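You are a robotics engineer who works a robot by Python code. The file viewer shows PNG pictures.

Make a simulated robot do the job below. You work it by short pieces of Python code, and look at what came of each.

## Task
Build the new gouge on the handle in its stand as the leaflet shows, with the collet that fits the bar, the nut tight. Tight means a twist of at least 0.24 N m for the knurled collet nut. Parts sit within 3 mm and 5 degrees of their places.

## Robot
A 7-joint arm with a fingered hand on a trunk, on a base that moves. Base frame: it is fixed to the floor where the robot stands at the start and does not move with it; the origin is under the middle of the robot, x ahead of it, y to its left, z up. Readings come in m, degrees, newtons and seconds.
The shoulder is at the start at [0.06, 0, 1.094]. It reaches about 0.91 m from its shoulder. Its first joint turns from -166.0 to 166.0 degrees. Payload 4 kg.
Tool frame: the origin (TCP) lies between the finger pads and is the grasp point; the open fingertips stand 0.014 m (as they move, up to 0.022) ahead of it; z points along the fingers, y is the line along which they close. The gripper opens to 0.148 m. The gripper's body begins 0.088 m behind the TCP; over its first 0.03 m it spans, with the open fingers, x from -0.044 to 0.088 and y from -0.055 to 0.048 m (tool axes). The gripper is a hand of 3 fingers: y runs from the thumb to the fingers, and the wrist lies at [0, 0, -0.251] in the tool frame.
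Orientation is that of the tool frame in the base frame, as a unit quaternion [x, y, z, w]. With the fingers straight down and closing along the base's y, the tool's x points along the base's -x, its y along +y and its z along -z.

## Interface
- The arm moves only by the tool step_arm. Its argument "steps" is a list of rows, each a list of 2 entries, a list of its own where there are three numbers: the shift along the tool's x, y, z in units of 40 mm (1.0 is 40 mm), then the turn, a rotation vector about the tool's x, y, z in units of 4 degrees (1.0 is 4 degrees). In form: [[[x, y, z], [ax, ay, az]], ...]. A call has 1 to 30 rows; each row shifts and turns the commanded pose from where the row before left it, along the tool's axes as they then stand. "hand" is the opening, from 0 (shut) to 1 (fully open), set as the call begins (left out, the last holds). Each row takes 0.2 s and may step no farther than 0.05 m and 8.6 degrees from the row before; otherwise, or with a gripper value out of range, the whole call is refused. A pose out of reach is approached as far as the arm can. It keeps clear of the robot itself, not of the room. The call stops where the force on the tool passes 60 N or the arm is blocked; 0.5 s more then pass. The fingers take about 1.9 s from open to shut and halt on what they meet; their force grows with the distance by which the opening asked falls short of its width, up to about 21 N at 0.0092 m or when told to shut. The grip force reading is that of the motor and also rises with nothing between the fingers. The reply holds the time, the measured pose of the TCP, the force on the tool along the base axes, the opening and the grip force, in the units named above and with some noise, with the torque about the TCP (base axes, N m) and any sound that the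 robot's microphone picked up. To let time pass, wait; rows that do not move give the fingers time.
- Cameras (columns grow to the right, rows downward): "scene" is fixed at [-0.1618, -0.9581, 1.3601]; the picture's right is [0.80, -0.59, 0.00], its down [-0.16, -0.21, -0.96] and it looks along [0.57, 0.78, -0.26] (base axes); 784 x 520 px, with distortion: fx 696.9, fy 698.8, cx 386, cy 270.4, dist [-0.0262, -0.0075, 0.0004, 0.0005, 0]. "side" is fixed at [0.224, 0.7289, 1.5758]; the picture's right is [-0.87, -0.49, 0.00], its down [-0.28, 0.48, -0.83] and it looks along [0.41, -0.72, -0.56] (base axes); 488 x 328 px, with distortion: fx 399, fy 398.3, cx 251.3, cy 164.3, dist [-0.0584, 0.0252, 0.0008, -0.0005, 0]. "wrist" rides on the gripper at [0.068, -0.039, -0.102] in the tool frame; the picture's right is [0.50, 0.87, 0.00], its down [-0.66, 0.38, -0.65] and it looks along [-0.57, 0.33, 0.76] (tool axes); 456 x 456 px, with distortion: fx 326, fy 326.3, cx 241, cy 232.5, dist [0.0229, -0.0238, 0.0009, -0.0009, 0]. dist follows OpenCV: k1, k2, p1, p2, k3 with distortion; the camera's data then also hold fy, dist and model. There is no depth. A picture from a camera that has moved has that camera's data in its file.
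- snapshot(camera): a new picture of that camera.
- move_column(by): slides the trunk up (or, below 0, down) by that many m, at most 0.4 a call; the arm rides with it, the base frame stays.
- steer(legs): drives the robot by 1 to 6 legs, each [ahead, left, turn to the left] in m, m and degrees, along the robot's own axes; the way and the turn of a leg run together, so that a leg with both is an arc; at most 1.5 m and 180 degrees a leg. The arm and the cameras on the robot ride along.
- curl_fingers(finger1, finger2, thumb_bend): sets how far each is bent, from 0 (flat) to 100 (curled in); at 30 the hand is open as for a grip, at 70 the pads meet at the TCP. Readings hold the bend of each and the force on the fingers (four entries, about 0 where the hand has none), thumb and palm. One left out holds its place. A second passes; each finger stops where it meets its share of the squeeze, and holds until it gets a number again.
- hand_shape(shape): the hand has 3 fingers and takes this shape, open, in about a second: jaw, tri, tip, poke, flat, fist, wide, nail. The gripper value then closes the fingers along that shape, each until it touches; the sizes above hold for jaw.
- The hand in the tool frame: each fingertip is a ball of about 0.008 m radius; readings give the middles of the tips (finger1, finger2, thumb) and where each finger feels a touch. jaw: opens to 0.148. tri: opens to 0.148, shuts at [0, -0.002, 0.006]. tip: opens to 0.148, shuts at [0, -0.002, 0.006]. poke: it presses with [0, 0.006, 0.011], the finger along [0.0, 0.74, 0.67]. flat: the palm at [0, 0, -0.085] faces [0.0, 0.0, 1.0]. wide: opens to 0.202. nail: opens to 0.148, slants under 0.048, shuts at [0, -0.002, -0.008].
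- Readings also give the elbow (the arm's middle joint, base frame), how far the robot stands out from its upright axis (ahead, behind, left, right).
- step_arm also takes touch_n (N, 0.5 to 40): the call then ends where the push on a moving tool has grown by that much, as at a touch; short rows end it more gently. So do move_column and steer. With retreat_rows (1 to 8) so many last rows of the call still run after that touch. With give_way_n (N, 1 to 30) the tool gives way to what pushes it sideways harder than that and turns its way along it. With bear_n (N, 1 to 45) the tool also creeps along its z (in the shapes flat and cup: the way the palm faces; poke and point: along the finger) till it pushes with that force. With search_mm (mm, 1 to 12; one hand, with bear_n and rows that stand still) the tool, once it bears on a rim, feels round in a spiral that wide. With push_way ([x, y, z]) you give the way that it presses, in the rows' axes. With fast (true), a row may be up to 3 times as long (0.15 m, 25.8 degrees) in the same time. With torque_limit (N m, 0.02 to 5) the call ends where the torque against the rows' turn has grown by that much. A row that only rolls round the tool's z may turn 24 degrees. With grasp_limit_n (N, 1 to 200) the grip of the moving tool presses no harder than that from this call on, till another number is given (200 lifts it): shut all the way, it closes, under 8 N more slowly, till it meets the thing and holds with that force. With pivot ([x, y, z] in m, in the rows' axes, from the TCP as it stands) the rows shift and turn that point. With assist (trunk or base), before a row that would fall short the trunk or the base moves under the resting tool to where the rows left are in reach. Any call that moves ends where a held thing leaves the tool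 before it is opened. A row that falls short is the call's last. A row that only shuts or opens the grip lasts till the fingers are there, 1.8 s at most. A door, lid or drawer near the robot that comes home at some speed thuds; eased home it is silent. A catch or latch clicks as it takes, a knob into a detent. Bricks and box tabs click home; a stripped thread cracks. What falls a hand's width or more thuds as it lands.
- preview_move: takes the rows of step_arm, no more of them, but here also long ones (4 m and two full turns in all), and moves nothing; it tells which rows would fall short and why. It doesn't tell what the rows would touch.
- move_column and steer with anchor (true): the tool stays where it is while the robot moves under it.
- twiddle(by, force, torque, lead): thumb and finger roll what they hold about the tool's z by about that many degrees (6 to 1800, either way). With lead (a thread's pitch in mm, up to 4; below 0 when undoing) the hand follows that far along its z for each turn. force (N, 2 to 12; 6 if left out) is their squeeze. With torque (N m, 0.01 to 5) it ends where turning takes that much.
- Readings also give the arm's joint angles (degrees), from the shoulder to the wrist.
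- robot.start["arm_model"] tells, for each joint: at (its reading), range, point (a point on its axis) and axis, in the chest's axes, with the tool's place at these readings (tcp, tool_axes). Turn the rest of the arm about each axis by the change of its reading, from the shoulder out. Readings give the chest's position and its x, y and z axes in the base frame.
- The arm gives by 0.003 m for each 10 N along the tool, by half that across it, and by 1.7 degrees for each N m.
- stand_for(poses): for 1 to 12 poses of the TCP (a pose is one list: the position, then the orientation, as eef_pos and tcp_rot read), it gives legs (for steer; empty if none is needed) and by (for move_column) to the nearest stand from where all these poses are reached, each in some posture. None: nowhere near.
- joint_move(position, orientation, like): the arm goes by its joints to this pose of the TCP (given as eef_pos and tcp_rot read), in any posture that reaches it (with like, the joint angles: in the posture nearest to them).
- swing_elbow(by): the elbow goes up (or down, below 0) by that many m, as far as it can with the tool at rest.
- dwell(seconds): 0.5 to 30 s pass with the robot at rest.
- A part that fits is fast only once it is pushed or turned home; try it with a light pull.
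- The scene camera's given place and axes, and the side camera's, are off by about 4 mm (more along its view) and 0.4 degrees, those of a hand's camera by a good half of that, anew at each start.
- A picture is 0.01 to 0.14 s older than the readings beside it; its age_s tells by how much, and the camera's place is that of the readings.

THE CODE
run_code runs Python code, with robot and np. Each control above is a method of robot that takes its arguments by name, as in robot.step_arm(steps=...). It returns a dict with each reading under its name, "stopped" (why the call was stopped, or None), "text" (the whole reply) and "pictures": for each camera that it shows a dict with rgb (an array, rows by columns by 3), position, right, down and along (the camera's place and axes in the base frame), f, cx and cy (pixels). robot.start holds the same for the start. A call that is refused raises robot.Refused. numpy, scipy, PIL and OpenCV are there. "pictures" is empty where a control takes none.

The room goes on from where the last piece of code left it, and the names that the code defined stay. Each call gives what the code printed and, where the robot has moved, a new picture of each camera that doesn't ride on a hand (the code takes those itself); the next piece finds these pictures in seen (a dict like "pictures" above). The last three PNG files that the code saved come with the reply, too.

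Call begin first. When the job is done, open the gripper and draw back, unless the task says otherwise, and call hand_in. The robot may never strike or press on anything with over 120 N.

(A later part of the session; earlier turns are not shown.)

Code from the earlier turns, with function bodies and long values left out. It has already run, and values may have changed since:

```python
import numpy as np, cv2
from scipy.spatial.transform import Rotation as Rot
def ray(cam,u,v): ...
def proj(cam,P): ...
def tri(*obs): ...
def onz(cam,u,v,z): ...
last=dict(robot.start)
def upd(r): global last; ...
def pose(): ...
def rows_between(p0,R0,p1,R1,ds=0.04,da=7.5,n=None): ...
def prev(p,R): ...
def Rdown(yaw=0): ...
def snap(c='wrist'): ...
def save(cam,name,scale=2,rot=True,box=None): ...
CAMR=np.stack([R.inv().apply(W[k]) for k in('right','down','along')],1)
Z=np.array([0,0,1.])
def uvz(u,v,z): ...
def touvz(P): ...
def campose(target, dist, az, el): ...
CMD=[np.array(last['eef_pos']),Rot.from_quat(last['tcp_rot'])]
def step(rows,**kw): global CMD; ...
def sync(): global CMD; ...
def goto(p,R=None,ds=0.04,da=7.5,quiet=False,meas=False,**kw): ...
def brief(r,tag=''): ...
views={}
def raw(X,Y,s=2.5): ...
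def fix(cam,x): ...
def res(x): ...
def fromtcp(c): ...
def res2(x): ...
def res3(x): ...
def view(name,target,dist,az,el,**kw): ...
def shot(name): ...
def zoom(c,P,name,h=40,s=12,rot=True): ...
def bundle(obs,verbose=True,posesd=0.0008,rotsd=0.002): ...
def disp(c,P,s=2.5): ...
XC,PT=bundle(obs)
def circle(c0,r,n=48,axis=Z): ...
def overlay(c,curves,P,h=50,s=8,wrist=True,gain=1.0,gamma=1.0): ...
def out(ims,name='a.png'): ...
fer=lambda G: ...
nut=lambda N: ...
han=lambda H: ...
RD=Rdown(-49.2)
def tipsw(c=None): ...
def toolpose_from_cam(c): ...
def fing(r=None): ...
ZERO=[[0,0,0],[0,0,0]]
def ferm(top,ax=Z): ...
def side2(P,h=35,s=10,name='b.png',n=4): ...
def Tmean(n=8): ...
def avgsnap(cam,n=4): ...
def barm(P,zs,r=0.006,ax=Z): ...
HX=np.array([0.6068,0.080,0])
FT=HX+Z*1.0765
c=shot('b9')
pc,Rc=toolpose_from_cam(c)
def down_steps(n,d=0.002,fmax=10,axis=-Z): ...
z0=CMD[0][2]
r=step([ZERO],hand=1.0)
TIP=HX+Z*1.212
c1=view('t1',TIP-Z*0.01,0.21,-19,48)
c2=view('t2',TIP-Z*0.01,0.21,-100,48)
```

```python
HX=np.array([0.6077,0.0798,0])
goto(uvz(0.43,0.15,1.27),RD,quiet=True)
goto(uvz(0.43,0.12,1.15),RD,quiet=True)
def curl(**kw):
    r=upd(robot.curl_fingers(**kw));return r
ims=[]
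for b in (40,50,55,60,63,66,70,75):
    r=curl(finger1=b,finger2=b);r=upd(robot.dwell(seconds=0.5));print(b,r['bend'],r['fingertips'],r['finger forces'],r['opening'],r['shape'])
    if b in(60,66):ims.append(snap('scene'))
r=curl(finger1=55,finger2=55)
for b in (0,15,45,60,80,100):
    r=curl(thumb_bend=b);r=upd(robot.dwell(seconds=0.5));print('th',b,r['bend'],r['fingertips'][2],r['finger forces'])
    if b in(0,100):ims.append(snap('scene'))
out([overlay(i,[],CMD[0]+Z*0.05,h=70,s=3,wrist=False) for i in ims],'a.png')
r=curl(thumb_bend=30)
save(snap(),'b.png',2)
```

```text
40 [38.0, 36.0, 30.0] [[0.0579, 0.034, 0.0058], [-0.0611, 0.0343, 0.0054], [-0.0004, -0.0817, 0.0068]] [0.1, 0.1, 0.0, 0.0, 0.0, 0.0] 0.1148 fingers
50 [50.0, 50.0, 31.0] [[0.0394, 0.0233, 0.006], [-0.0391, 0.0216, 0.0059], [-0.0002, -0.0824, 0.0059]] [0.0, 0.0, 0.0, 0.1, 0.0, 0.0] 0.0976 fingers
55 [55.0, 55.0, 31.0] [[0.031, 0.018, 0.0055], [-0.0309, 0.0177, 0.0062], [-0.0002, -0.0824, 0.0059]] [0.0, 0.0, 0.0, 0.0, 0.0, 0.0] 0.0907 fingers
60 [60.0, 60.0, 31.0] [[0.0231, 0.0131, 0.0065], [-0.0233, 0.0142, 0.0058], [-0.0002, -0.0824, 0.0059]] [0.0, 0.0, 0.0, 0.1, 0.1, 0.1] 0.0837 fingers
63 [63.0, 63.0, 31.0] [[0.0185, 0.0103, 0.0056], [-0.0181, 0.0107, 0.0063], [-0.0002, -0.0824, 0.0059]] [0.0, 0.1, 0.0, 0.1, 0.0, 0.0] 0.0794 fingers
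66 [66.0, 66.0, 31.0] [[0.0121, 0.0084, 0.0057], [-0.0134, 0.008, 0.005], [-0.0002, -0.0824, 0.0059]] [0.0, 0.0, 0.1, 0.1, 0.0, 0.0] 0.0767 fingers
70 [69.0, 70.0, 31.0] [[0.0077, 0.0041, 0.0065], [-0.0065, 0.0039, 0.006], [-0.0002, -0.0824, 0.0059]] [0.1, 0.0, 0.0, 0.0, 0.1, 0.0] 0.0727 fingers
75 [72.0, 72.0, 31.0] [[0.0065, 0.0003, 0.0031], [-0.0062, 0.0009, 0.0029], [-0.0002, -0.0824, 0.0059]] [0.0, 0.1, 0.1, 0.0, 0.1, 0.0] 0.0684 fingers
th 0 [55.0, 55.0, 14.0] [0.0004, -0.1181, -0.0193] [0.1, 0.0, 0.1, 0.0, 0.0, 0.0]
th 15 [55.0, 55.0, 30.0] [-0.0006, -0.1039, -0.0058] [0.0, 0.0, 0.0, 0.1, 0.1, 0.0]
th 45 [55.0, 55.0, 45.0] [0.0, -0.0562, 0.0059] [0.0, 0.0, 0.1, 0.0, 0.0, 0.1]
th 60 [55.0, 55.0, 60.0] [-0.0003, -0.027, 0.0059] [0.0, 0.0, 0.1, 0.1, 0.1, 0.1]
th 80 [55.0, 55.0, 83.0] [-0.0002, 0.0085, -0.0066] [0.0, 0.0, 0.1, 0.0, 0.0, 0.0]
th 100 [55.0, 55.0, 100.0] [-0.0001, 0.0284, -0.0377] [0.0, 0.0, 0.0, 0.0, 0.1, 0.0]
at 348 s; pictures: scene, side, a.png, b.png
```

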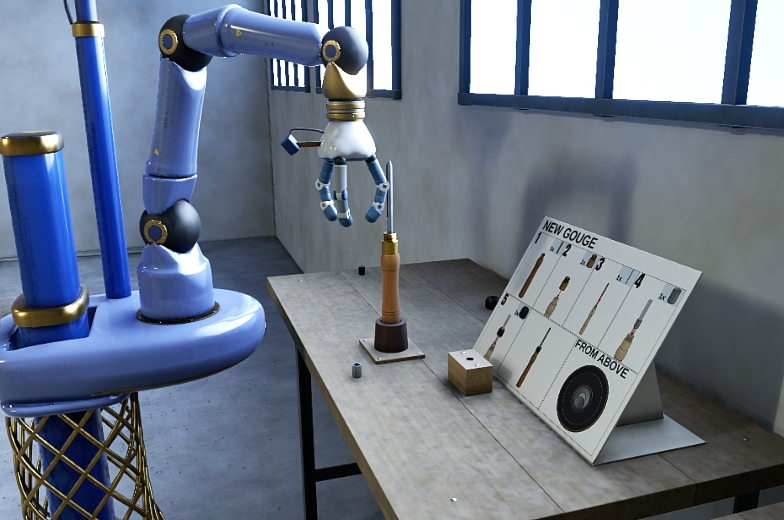

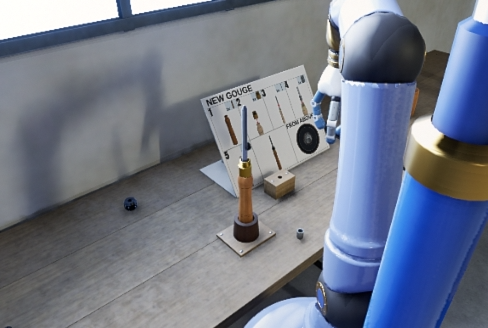

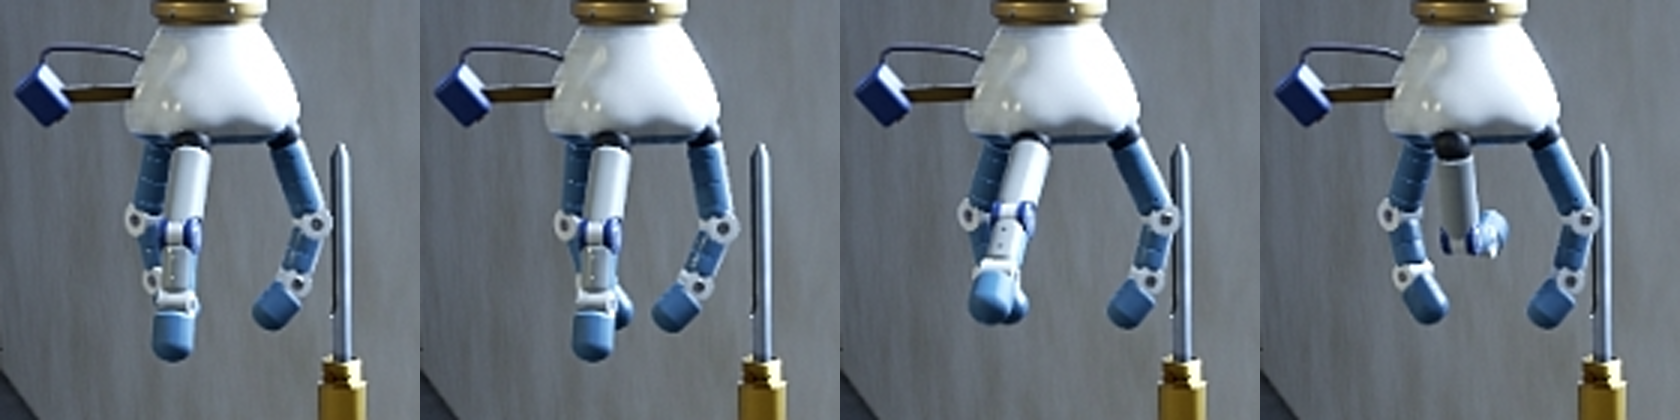

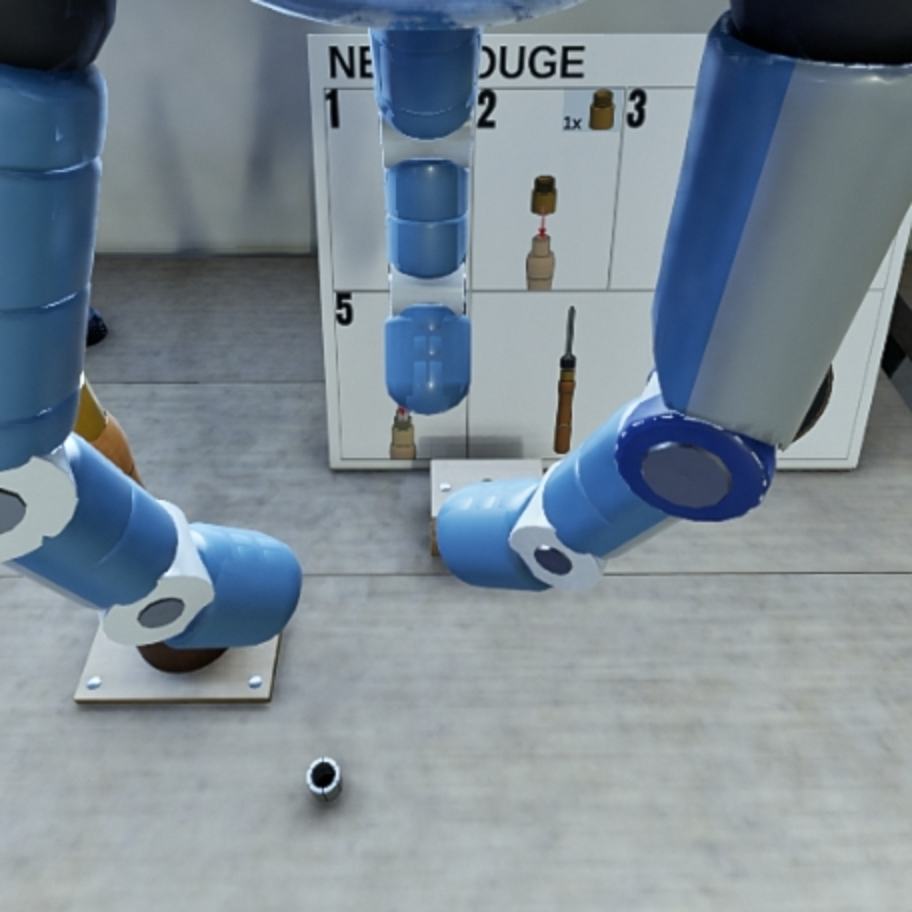

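```python
r=curl(thumb_bend=20);upd(robot.dwell(seconds=1.5));print(last['fingertips'])
K=PT['K']
RP=Rdown(-90)
def tcp_for(P,R,off): return np.array(P)-R.apply(off)
OK_=np.array([0,0.009,0.0058])
goto(tcp_for(K+Z*0.1,RP,OK_),RP,quiet=True)
goto(tcp_for(K+Z*0.02,RP,OK_),RP,ds=0.02)
c=shot('k2');pc,Rc=toolpose_from_cam(c);print(pc,last['eef_pos'],CMD[0])
def colm(top,ax=Z):
    ax=np.array(ax);top=np.array(top);return [circle(top,0.0066,axis=ax),circle(top,0.009,axis=ax),circle(top-ax*0.019,0.009,axis=ax)]
def tipc(c):
    pc,Rc=toolpose_from_cam(c);return [circle(pc+Rc.apply(t),0.008,axis=c['along']) for t in last['fingertips']]
out([overlay(c,colm(K)+tipc(c),K+Z*0.01,h=120,s=4)],'a.png')
```

```text
[[0.0317, 0.0181, 0.006], [-0.0315, 0.0172, 0.0063], [0.0007, -0.0997, -0.0031]]
goto t 354.2 pos [0.4714, 0.0158, 0.8909] F [0.1, 0.5, 0.3] T [0.03, 0.02, 0.0] open 0.1066 grip 0.1 stopped: None
    err mm [-2.2 -1.6  0.9] rot [0.   0.   0.16] q [27.3, 23.0, -13.0, 124.2, 9.1, 33.5, -66.5]
[0.47121872 0.01393965 0.88944345] [0.4716, 0.0157, 0.8912] [0.47357047 0.01738524 0.89004952]
at 355 s; pictures: scene, side, a.png
```

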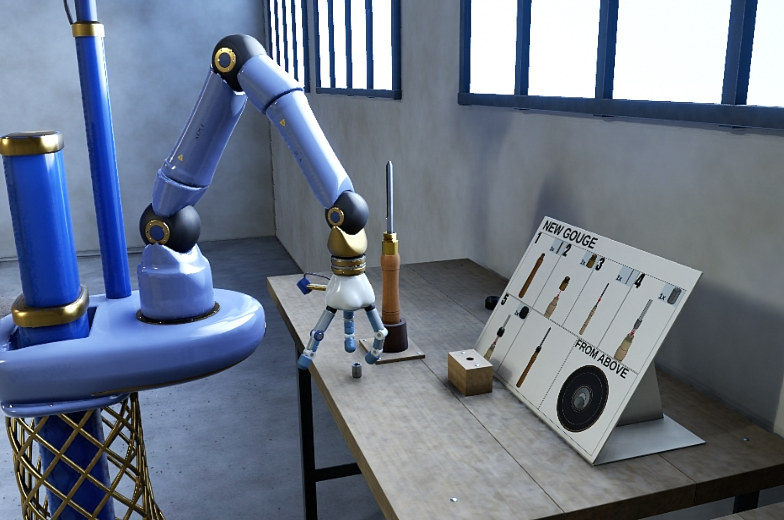

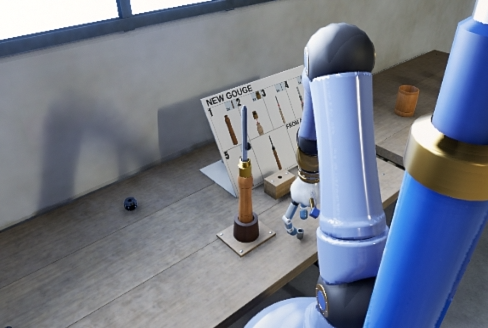

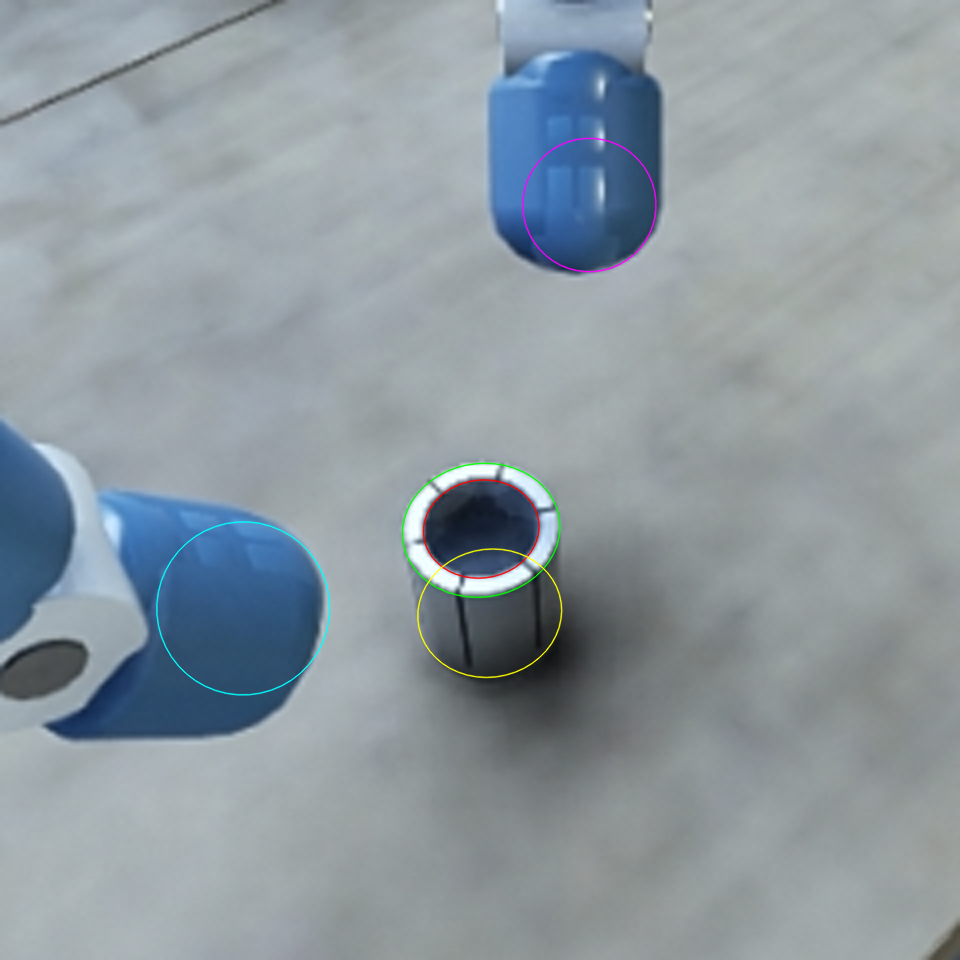

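```python
ps=[];Rs=[]
for v,c_ in views.items():
    p,R=c_['tcp'];cf=fix(c_,XC)
    ps.append(R.inv().apply(cf['position']-p));Rs.append((R.inv()*Rot.from_matrix(np.stack([cf['right'],cf['down'],cf['along']],1))).as_quat())
CP2=np.mean(ps,0);CR2=Rot.from_quat(Rs).mean()
print(len(ps),CP2*1000,np.std(ps,0)*1000,np.degrees((Rot.from_matrix(CAMR).inv()*CR2).as_rotvec()))
def toolpose_from_cam(c):
    cf=fix(c,XC);Rc=Rot.from_matrix(np.stack([cf['right'],cf['down'],cf['along']],1))
    R=Rc*CR2.inv();return cf['position']-R.apply(CP2),R
def best(c):
    return (toolpose_from_cam(c)[0]+c['tcp'][0])/2
tgt=tcp_for(K+Z*0.02,RP,OK_);print('err',(best(c)-tgt)*1000)
CMD[0]=best(c)
goto(tcp_for(K-Z*0.006,RP,OK_),RP,ds=0.005,touch_n=3)
c=shot('k3');pc,Rc=toolpose_from_cam(c);print(pc,last['eef_pos'],CMD[0]);print('collet in tool',Rc.inv().apply(K-pc)*1000)
out([overlay(c,colm(K)+tipc(c),K+Z*0.0,h=120,s=4)],'a.png')
```

```text
39 [  67.69484496  -39.72768807 -101.02342746] [0.98565384 0.89916445 0.92754268] [-0.23306679 -0.23001516  0.15512359]
err [-1.68701316 -2.107527    0.59981291]
goto t 356.4 pos [0.4737, 0.0178, 0.8644] F [-0.5, 1.0, 1.2] T [0.01, 0.01, 0.0] open 0.1067 grip 0.0 stopped: None
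    err mm [0.1 0.4 0.4] rot [-0.16 -0.16  0.16] q [28.2, 26.7, -11.6, 124.8, 10.6, 29.2, -67.5]
[0.47494906 0.01621214 0.8637332 ] [0.4738, 0.0176, 0.8645] [0.47357047 0.01738524 0.86404952]
collet in tool [ 1.13865257  7.6277549  -0.49943446]
at 357 s; pictures: scene, side, a.png
```

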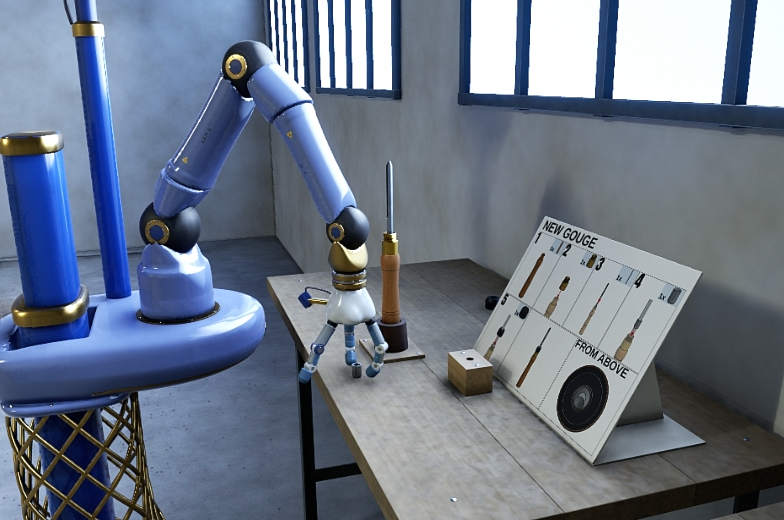

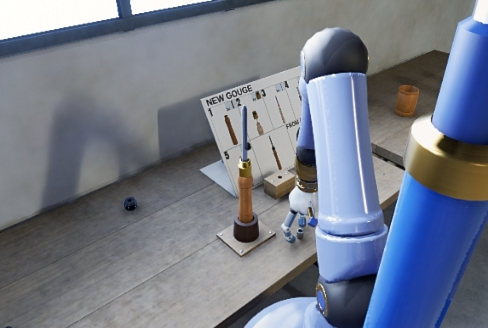

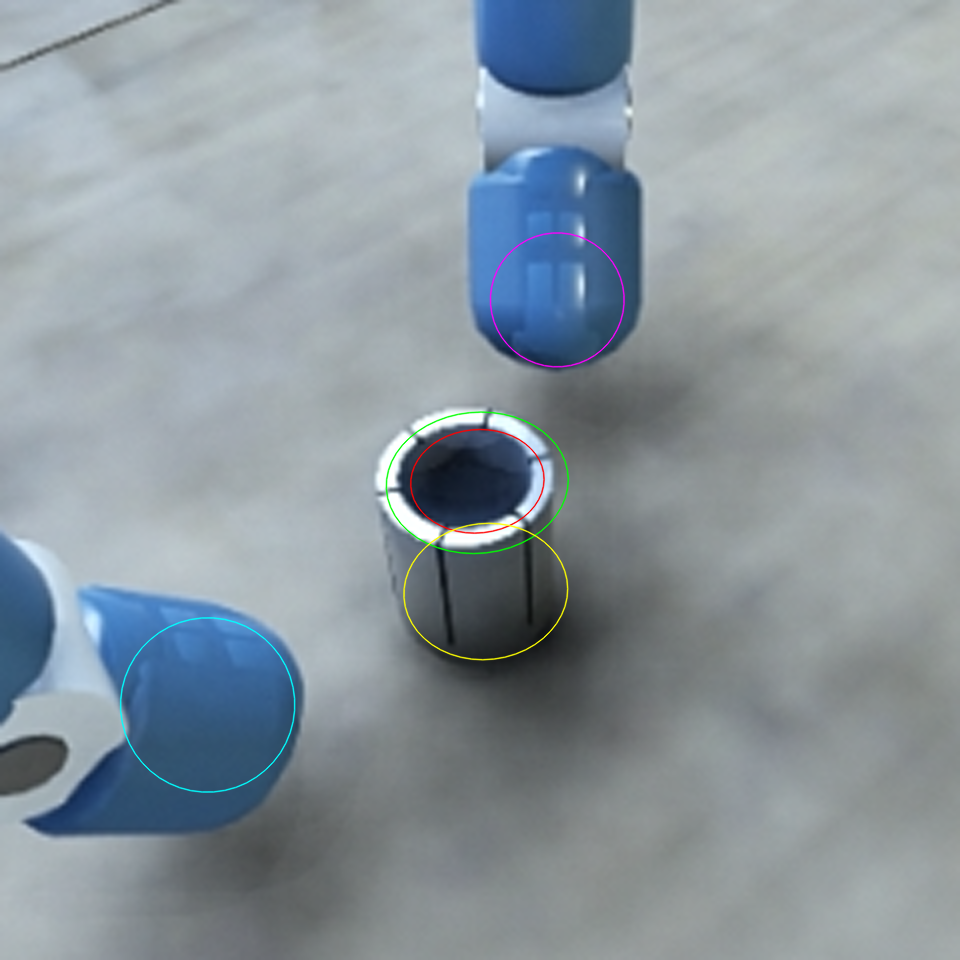

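```python
goto(CMD[0]+[0,0.001,0],quiet=True)
for b in (61,63,64.5,66,68):
    r=curl(finger1=b,finger2=b);r=upd(robot.dwell(seconds=0.5));print(b,r['bend'],r['fingertips'][:2],r['finger forces'],r.get('touch'),r['mean force'])
    if min(r['finger forces'][:2])>6:break
c=shot('k4');pc,Rc=toolpose_from_cam(c);print('collet in tool',Rc.inv().apply(K-pc)*1000)
out([overlay(c,colm(K)+tipc(c),K+Z*0.0,h=120,s=4)],'a.png')
side2(K,h=25,s=14)
```

```text
61 [61.0, 61.0, 26.0] [[0.0222, 0.012, 0.0058], [-0.0214, 0.0132, 0.0058]] [0.0, 0.0, 0.0, 0.1, 0.0, 0.0] None [0.41, -0.17, -0.03]
63 [63.0, 63.0, 26.0] [[0.0185, 0.01, 0.0065], [-0.0182, 0.0113, 0.0061]] [0.0, 0.0, 0.1, 0.0, 0.0, 0.0] None [0.01, 0.15, -0.33]
64.5 [64.0, 64.0, 26.0] [[0.0167, 0.0095, 0.0059], [-0.0172, 0.0104, 0.0064]] [0.0, 0.1, 0.1, 0.0, 0.1, 0.0] None [0.19, -0.17, 0.32]
66 [66.0, 64.0, 26.0] [[0.0129, 0.0068, 0.0057], [-0.0164, 0.0084, 0.0066]] [4.4, 4.3, 0.1, 0.1, 0.0, 0.0] [[0.0073, 0.008, 0.0056], [-0.0104, 0.0082, 0.007], None] [-0.23, 0.32, 0.14]
68 [65.0, 65.0, 26.0] [[0.0142, 0.0058, 0.0078], [-0.0153, 0.0073, 0.0086]] [4.5, 4.6, 0.0, 0.0, 0.1, 0.1] [[0.0081, 0.0073, 0.0082], [-0.0087, 0.0068, 0.0077], None] [0.03, -0.13, 2.14]
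collet in tool [-1.67701472  9.38925061  0.90081073]
at 365 s; pictures: scene, side, a.png, b.png
```

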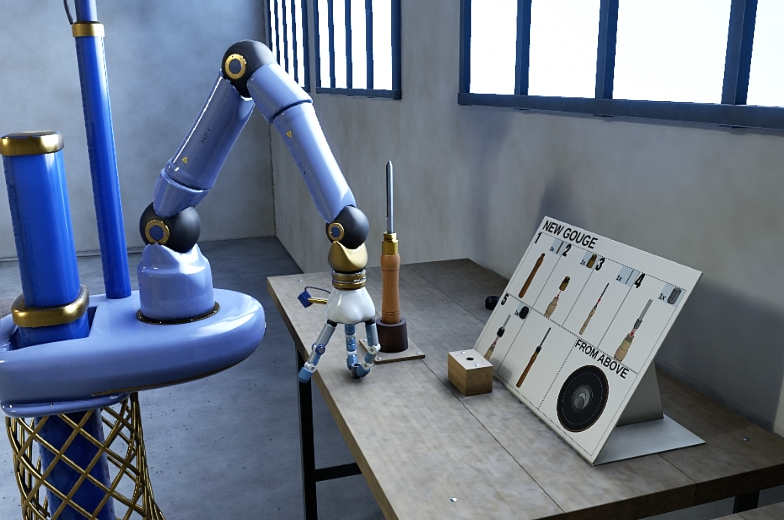

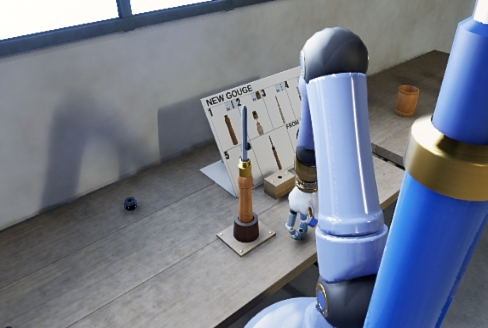

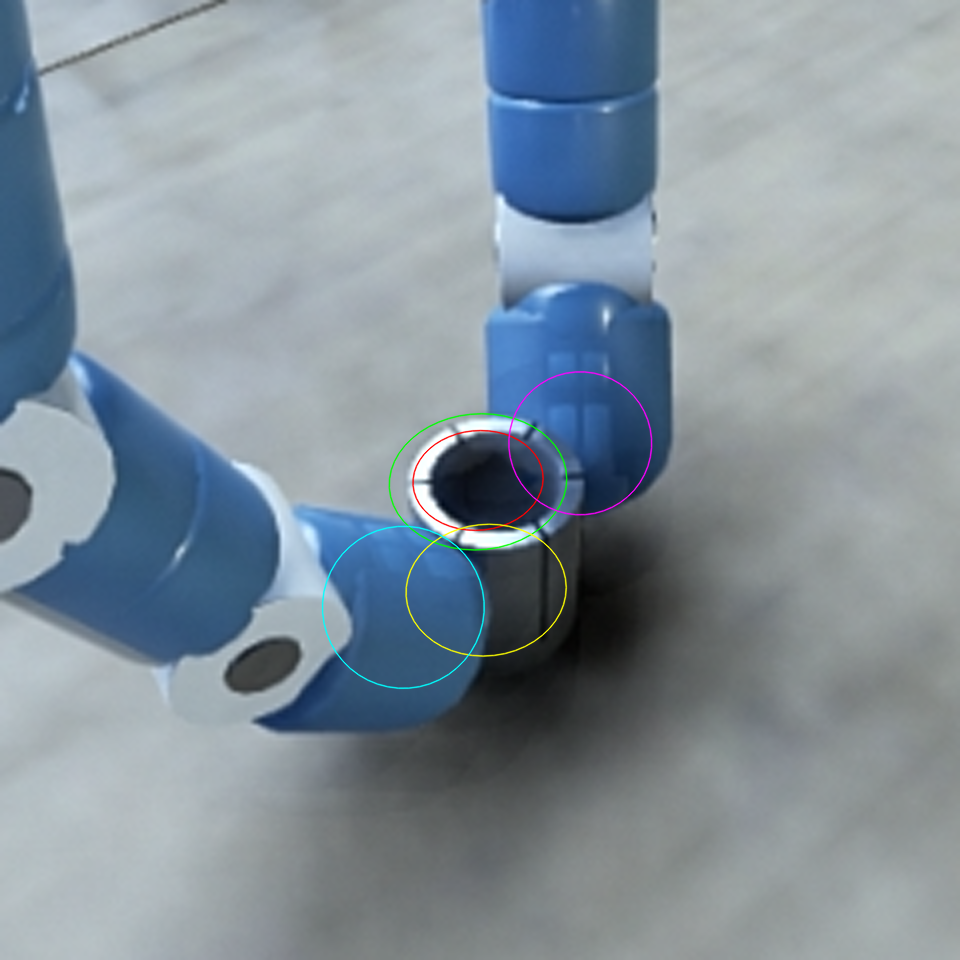

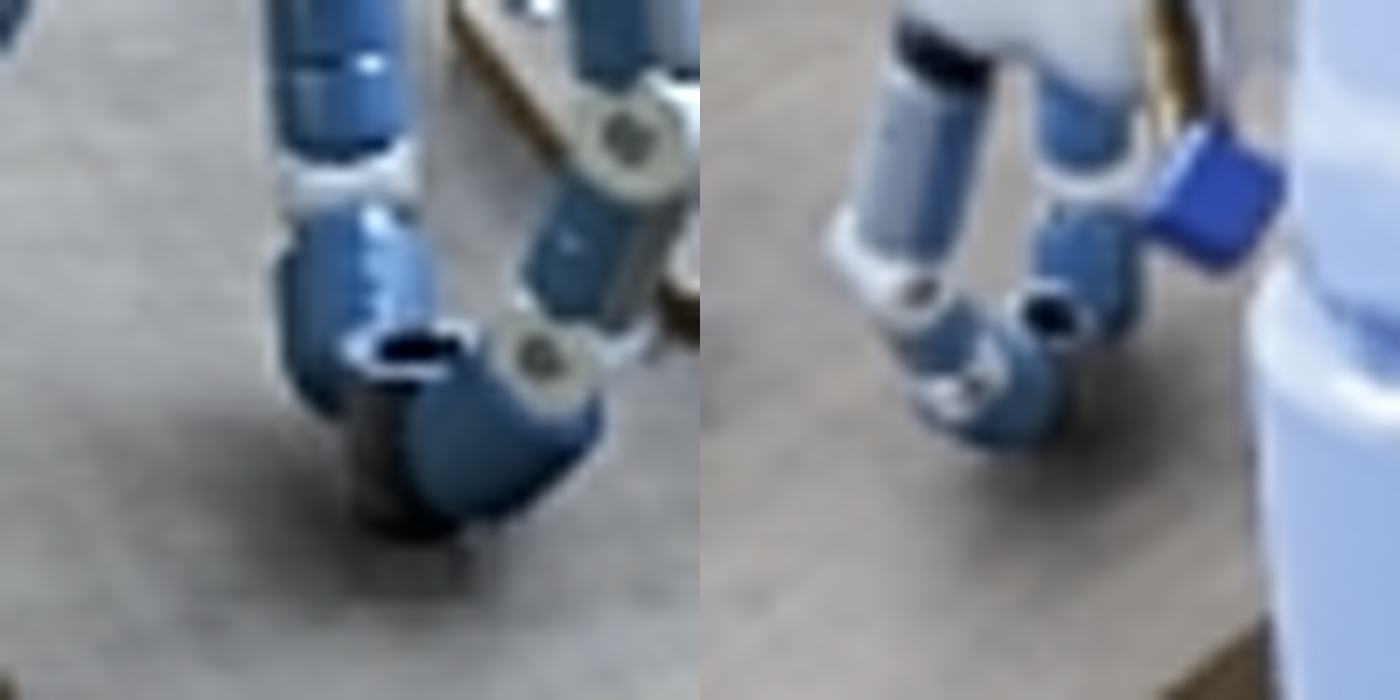

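```python
goto(CMD[0]+[0,0,0.008],ds=0.004,quiet=True)
c1=shot('k5');brief(last);fing()
upd(robot.dwell(seconds=6))
c2=shot('k6');brief(last);fing()
def intool(c,P):
    pc,Rc=toolpose_from_cam(c);return pc+Rc.apply(P)
KT=np.array([-0.0008,0.007,0.0008])
out([overlay(c,colm(intool(c,KT)),intool(c,KT),h=60,s=6) for c in (c1,c2)],'a.png')
side2(K,h=25,s=14)
```

```text
t 366.5 pos [0.4742, 0.0192, 0.871] F [0.7, 0.2, -0.2] T [0.0, -0.02, 0.01] open 0.0951 grip 5.9 stopped: None
    mean force : [0.06, 0.05, -0.06]
    touch : [[0.0059, 0.0088, 0.0072], [-0.0115, 0.0071, 0.008], None]
    heard : snap
    stopped in row 15 : the force on the tool changed by as much as was asked; the commanded pose now lies on the row's line, as far along as the tool got
   tips [[0.0107, 0.0106, 0.0068], [-0.0171, 0.006, 0.0088], [-0.0005, -0.0992, -0.0017]] ff [5.7, 5.7, 0.0, 0.0, 0.0, 0.0] bend [66.0, 64.0, 26.0]
 t 373.0 pos [0.4742, 0.0193, 0.8709] F [0.8, -0.8, 0.3] T [-0.01, 0.0, -0.02] open 0.0951 grip 5.2 stopped: None
    mean force : [0.44, 0.12, -0.44]
    touch : [[0.0062, 0.0095, 0.0066], [-0.0108, 0.0074, 0.0079], None]
    heard : snap
    stopped in row 15 : the force on the tool changed by as much as was asked; the commanded pose now lies on the row's line, as far along as the tool got
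   tips [[0.0107, 0.0106, 0.0068], [-0.0171, 0.006, 0.0088], [-0.0005, -0.0992, -0.0017]] ff [5.7, 5.7, 0.1, 0.1, 0.0, 0.1] bend [66.0, 64.0, 26.0]
at 373 s; pictures: scene, side, a.png, b.png
```

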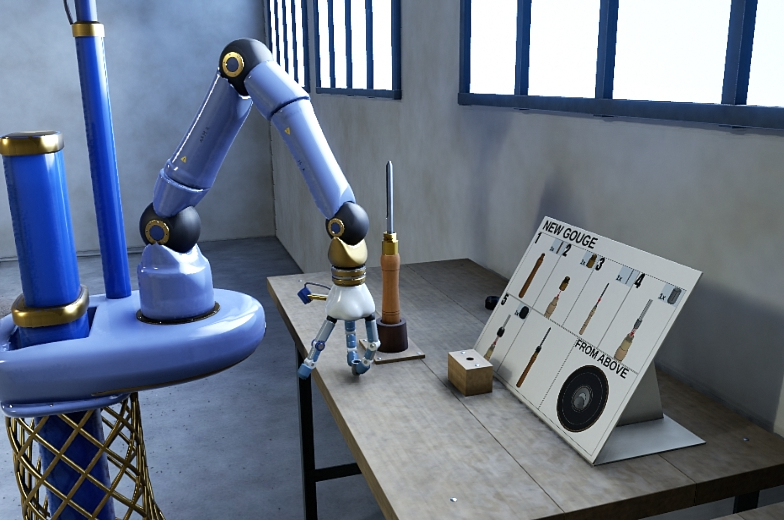

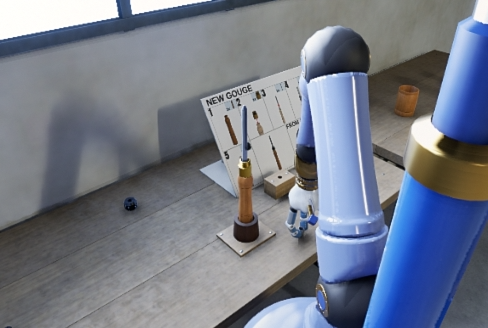

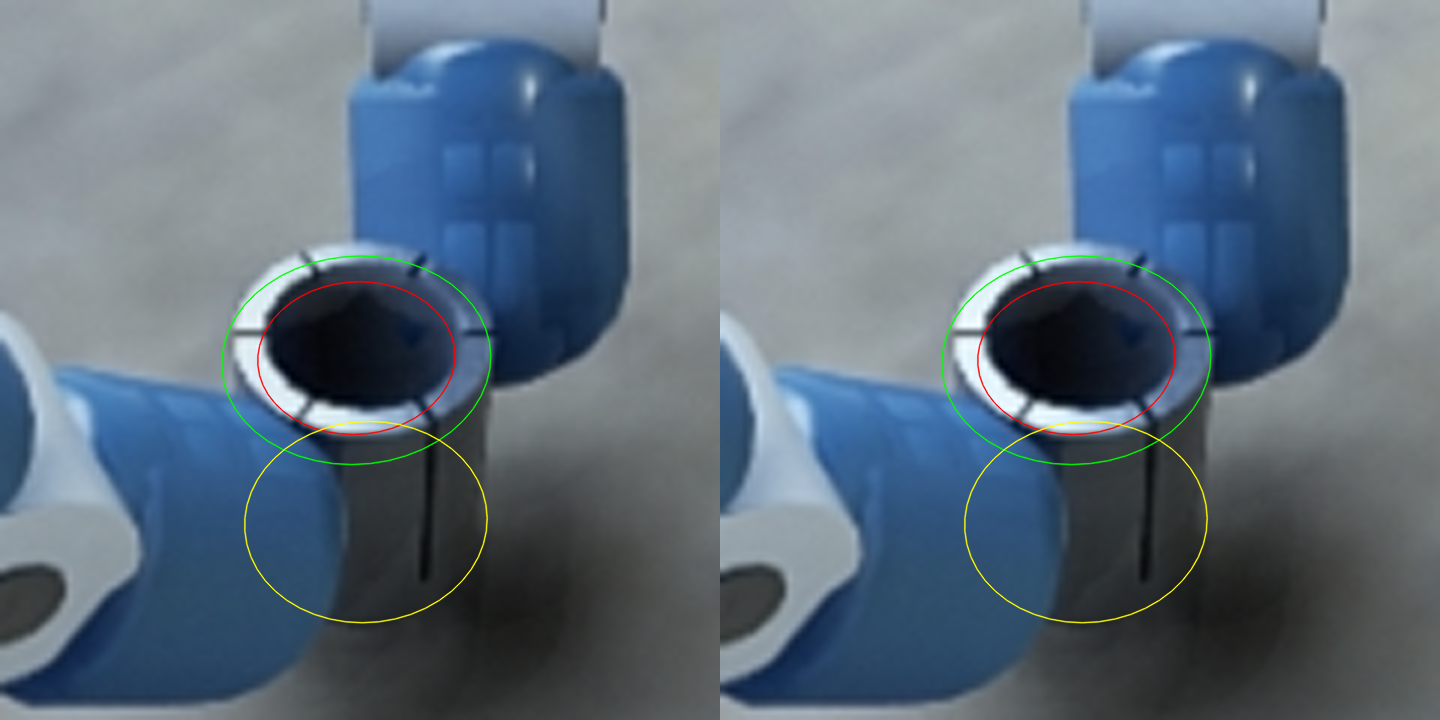

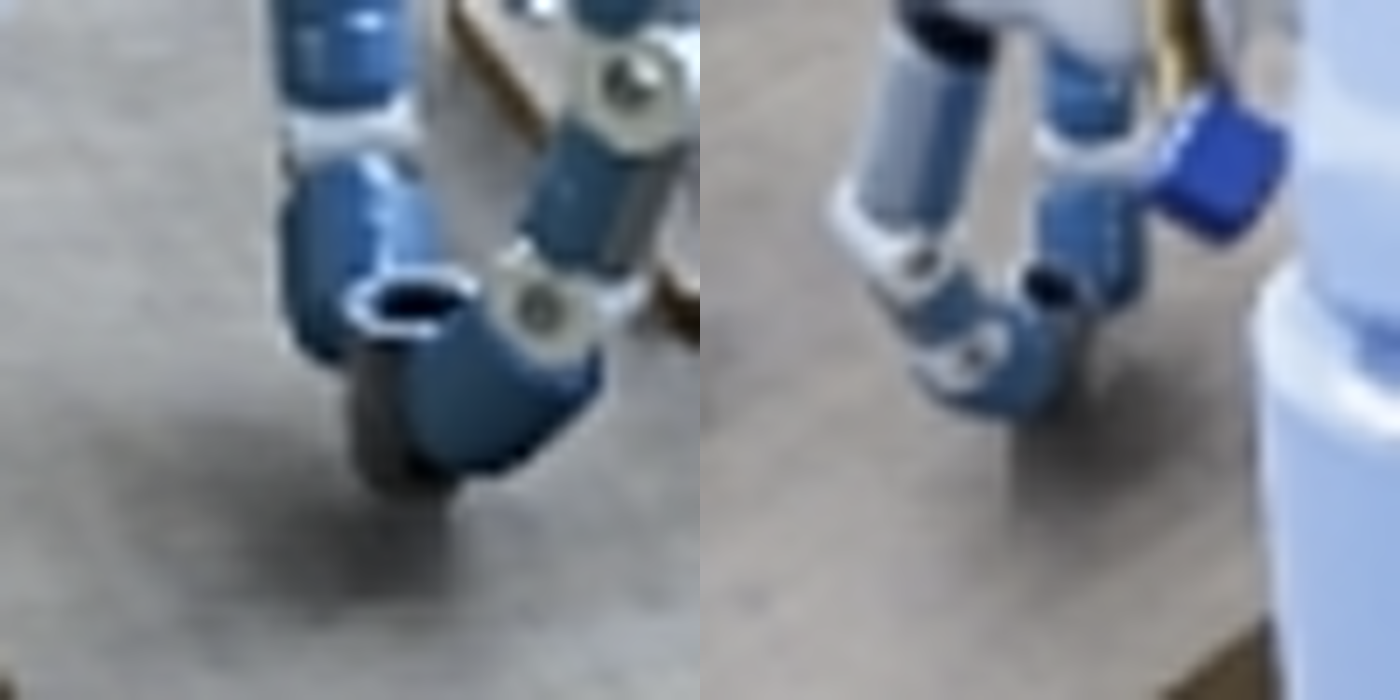

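```python
def upd(r):
    global last
    for k in list(last):
        if k not in robot.start and k not in r: del last[k]
    for k,v in r.items():
        if k!='pictures': last[k]=v
    if r.get('heard'): print('HEARD',r['heard'],r.get('time_s'))
    return r
KT=np.array([-0.0022,0.0078,0.0005])
goto([CMD[0][0],CMD[0][1],1.265],ds=0.02,quiet=True);fing()
goto(tcp_for(HX+Z*1.265,RP,KT),ds=0.015,quiet=True)
goto(tcp_for(HX+Z*1.242,RP,KT),ds=0.008)
c=shot('k7');fing();print(best(c),CMD[0])
out([overlay(c,colm(intool(c,KT))+barm(HX,[1.19,1.203]),HX+Z*1.22,h=70,s=7)],'a.png')
side2(HX+Z*1.22,h=25,s=14)
```

```text
tips [[0.0107, 0.0106, 0.0068], [-0.0171, 0.006, 0.0088], [-0.0005, -0.0992, -0.0017]] ff [5.6, 5.6, 0.0, 0.1, 0.0, 0.0] bend [66.0, 64.0, 26.0]
goto t 380.9 pos [0.6002, 0.0837, 1.2405] F [0.1, -1.4, -0.5] T [0.01, 0.01, 0.03] open 0.0955 grip 6.1 stopped: None
    touch : [[0.0052, 0.0099, 0.0065], [-0.0119, 0.0072, 0.0079], None]
    err mm [ 0.3  1.7 -2. ] rot [0.08 0.24 0.24] q [11.9, 9.5, -7.0, 74.6, 1.0, 96.1, -38.3]
   tips [[0.0107, 0.0106, 0.0068], [-0.0171, 0.006, 0.0088], [-0.0005, -0.0992, -0.0017]] ff [5.6, 5.6, 0.0, 0.1, 0.0, 0.0] bend [66.0, 64.0, 25.0]
[0.60015025 0.0833769  1.24034021] [0.5999 0.082  1.2425]
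at 381 s; pictures: scene, side, a.png, b.png
```

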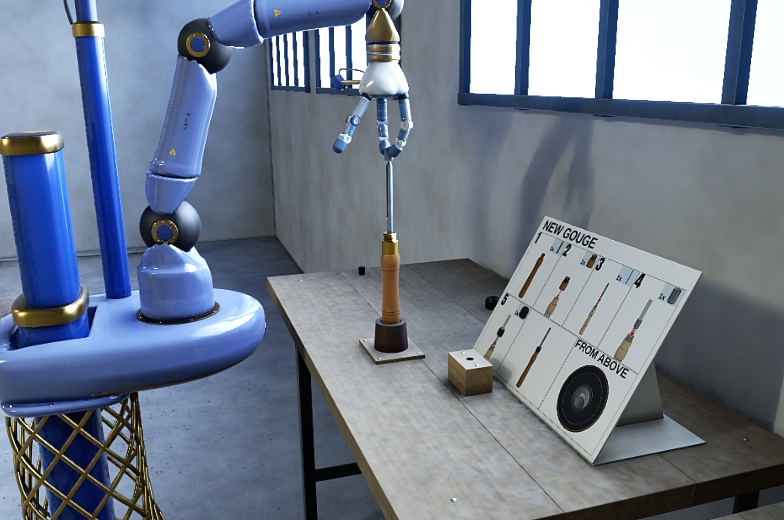

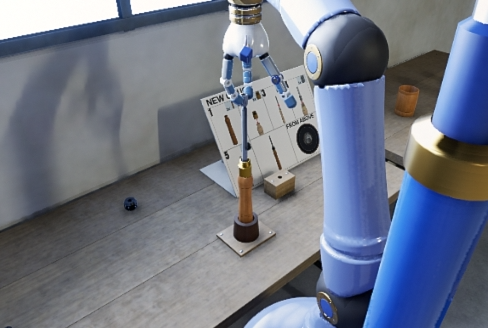

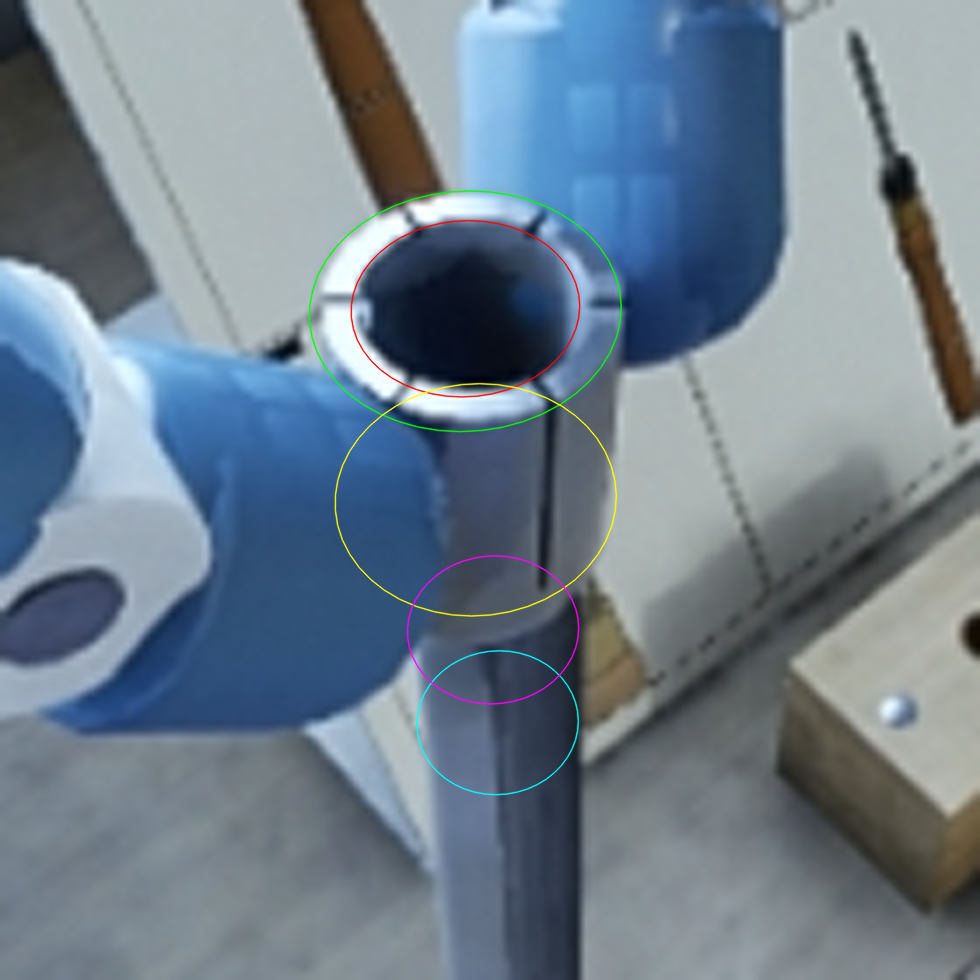

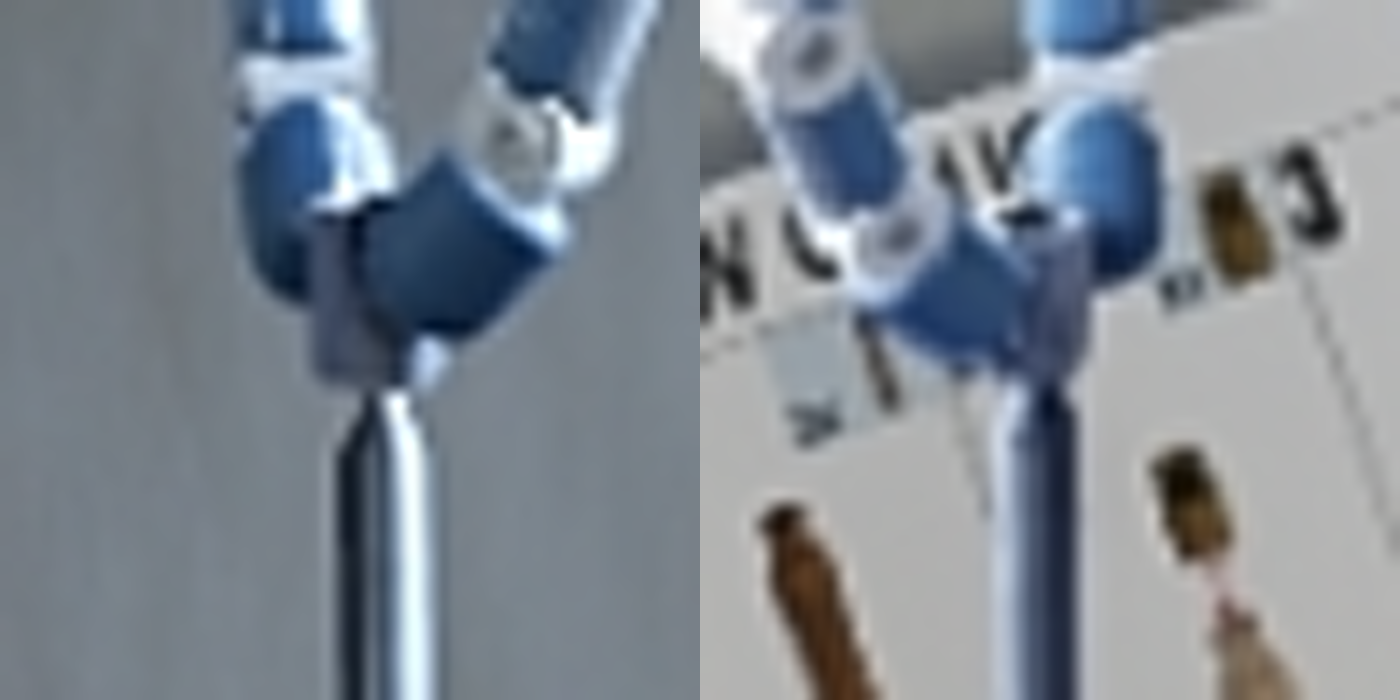

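```python
goto(CMD[0]+[-0.0002,-0.0013,0],quiet=True)
r=goto(CMD[0]+[0,0,-0.014],ds=0.002,touch_n=2)
c=shot('k8');brief(last);fing()
out([overlay(c,colm(intool(c,KT))+barm(HX,[1.19,1.203]),HX+Z*1.21,h=70,s=7)],'a.png')
side2(HX+Z*1.21,h=25,s=14)
```

```text
goto t 383.8 pos [0.6003, 0.0836, 1.2268] F [0.5, 0.1, -0.2] T [-0.01, -0.02, -0.01] open 0.0955 grip 6.2 stopped: None
    touch : [[0.0049, 0.0085, 0.0065], [-0.0115, 0.0072, 0.0081], None]
    err mm [ 0.6  2.9 -1.7] rot [-0.08  0.24  0.24] q [11.9, 9.0, -7.0, 77.7, 0.9, 93.5, -38.4]
 t 384.3 pos [0.6003, 0.0837, 1.2268] F [0.6, -0.8, 0.4] T [-0.01, -0.01, 0.01] open 0.0955 grip 5.7 stopped: None
    touch : [[0.0047, 0.009, 0.0072], [-0.011, 0.0076, 0.0081], None]
    mean force : [-0.38, -0.16, -0.14]
   tips [[0.0107, 0.0106, 0.0068], [-0.0171, 0.006, 0.0088], [-0.0005, -0.0992, -0.0017]] ff [5.5, 5.6, 0.1, 0.0, 0.1, 0.0] bend [66.0, 64.0, 25.0]
at 384 s; pictures: scene, side, a.png, b.png
```

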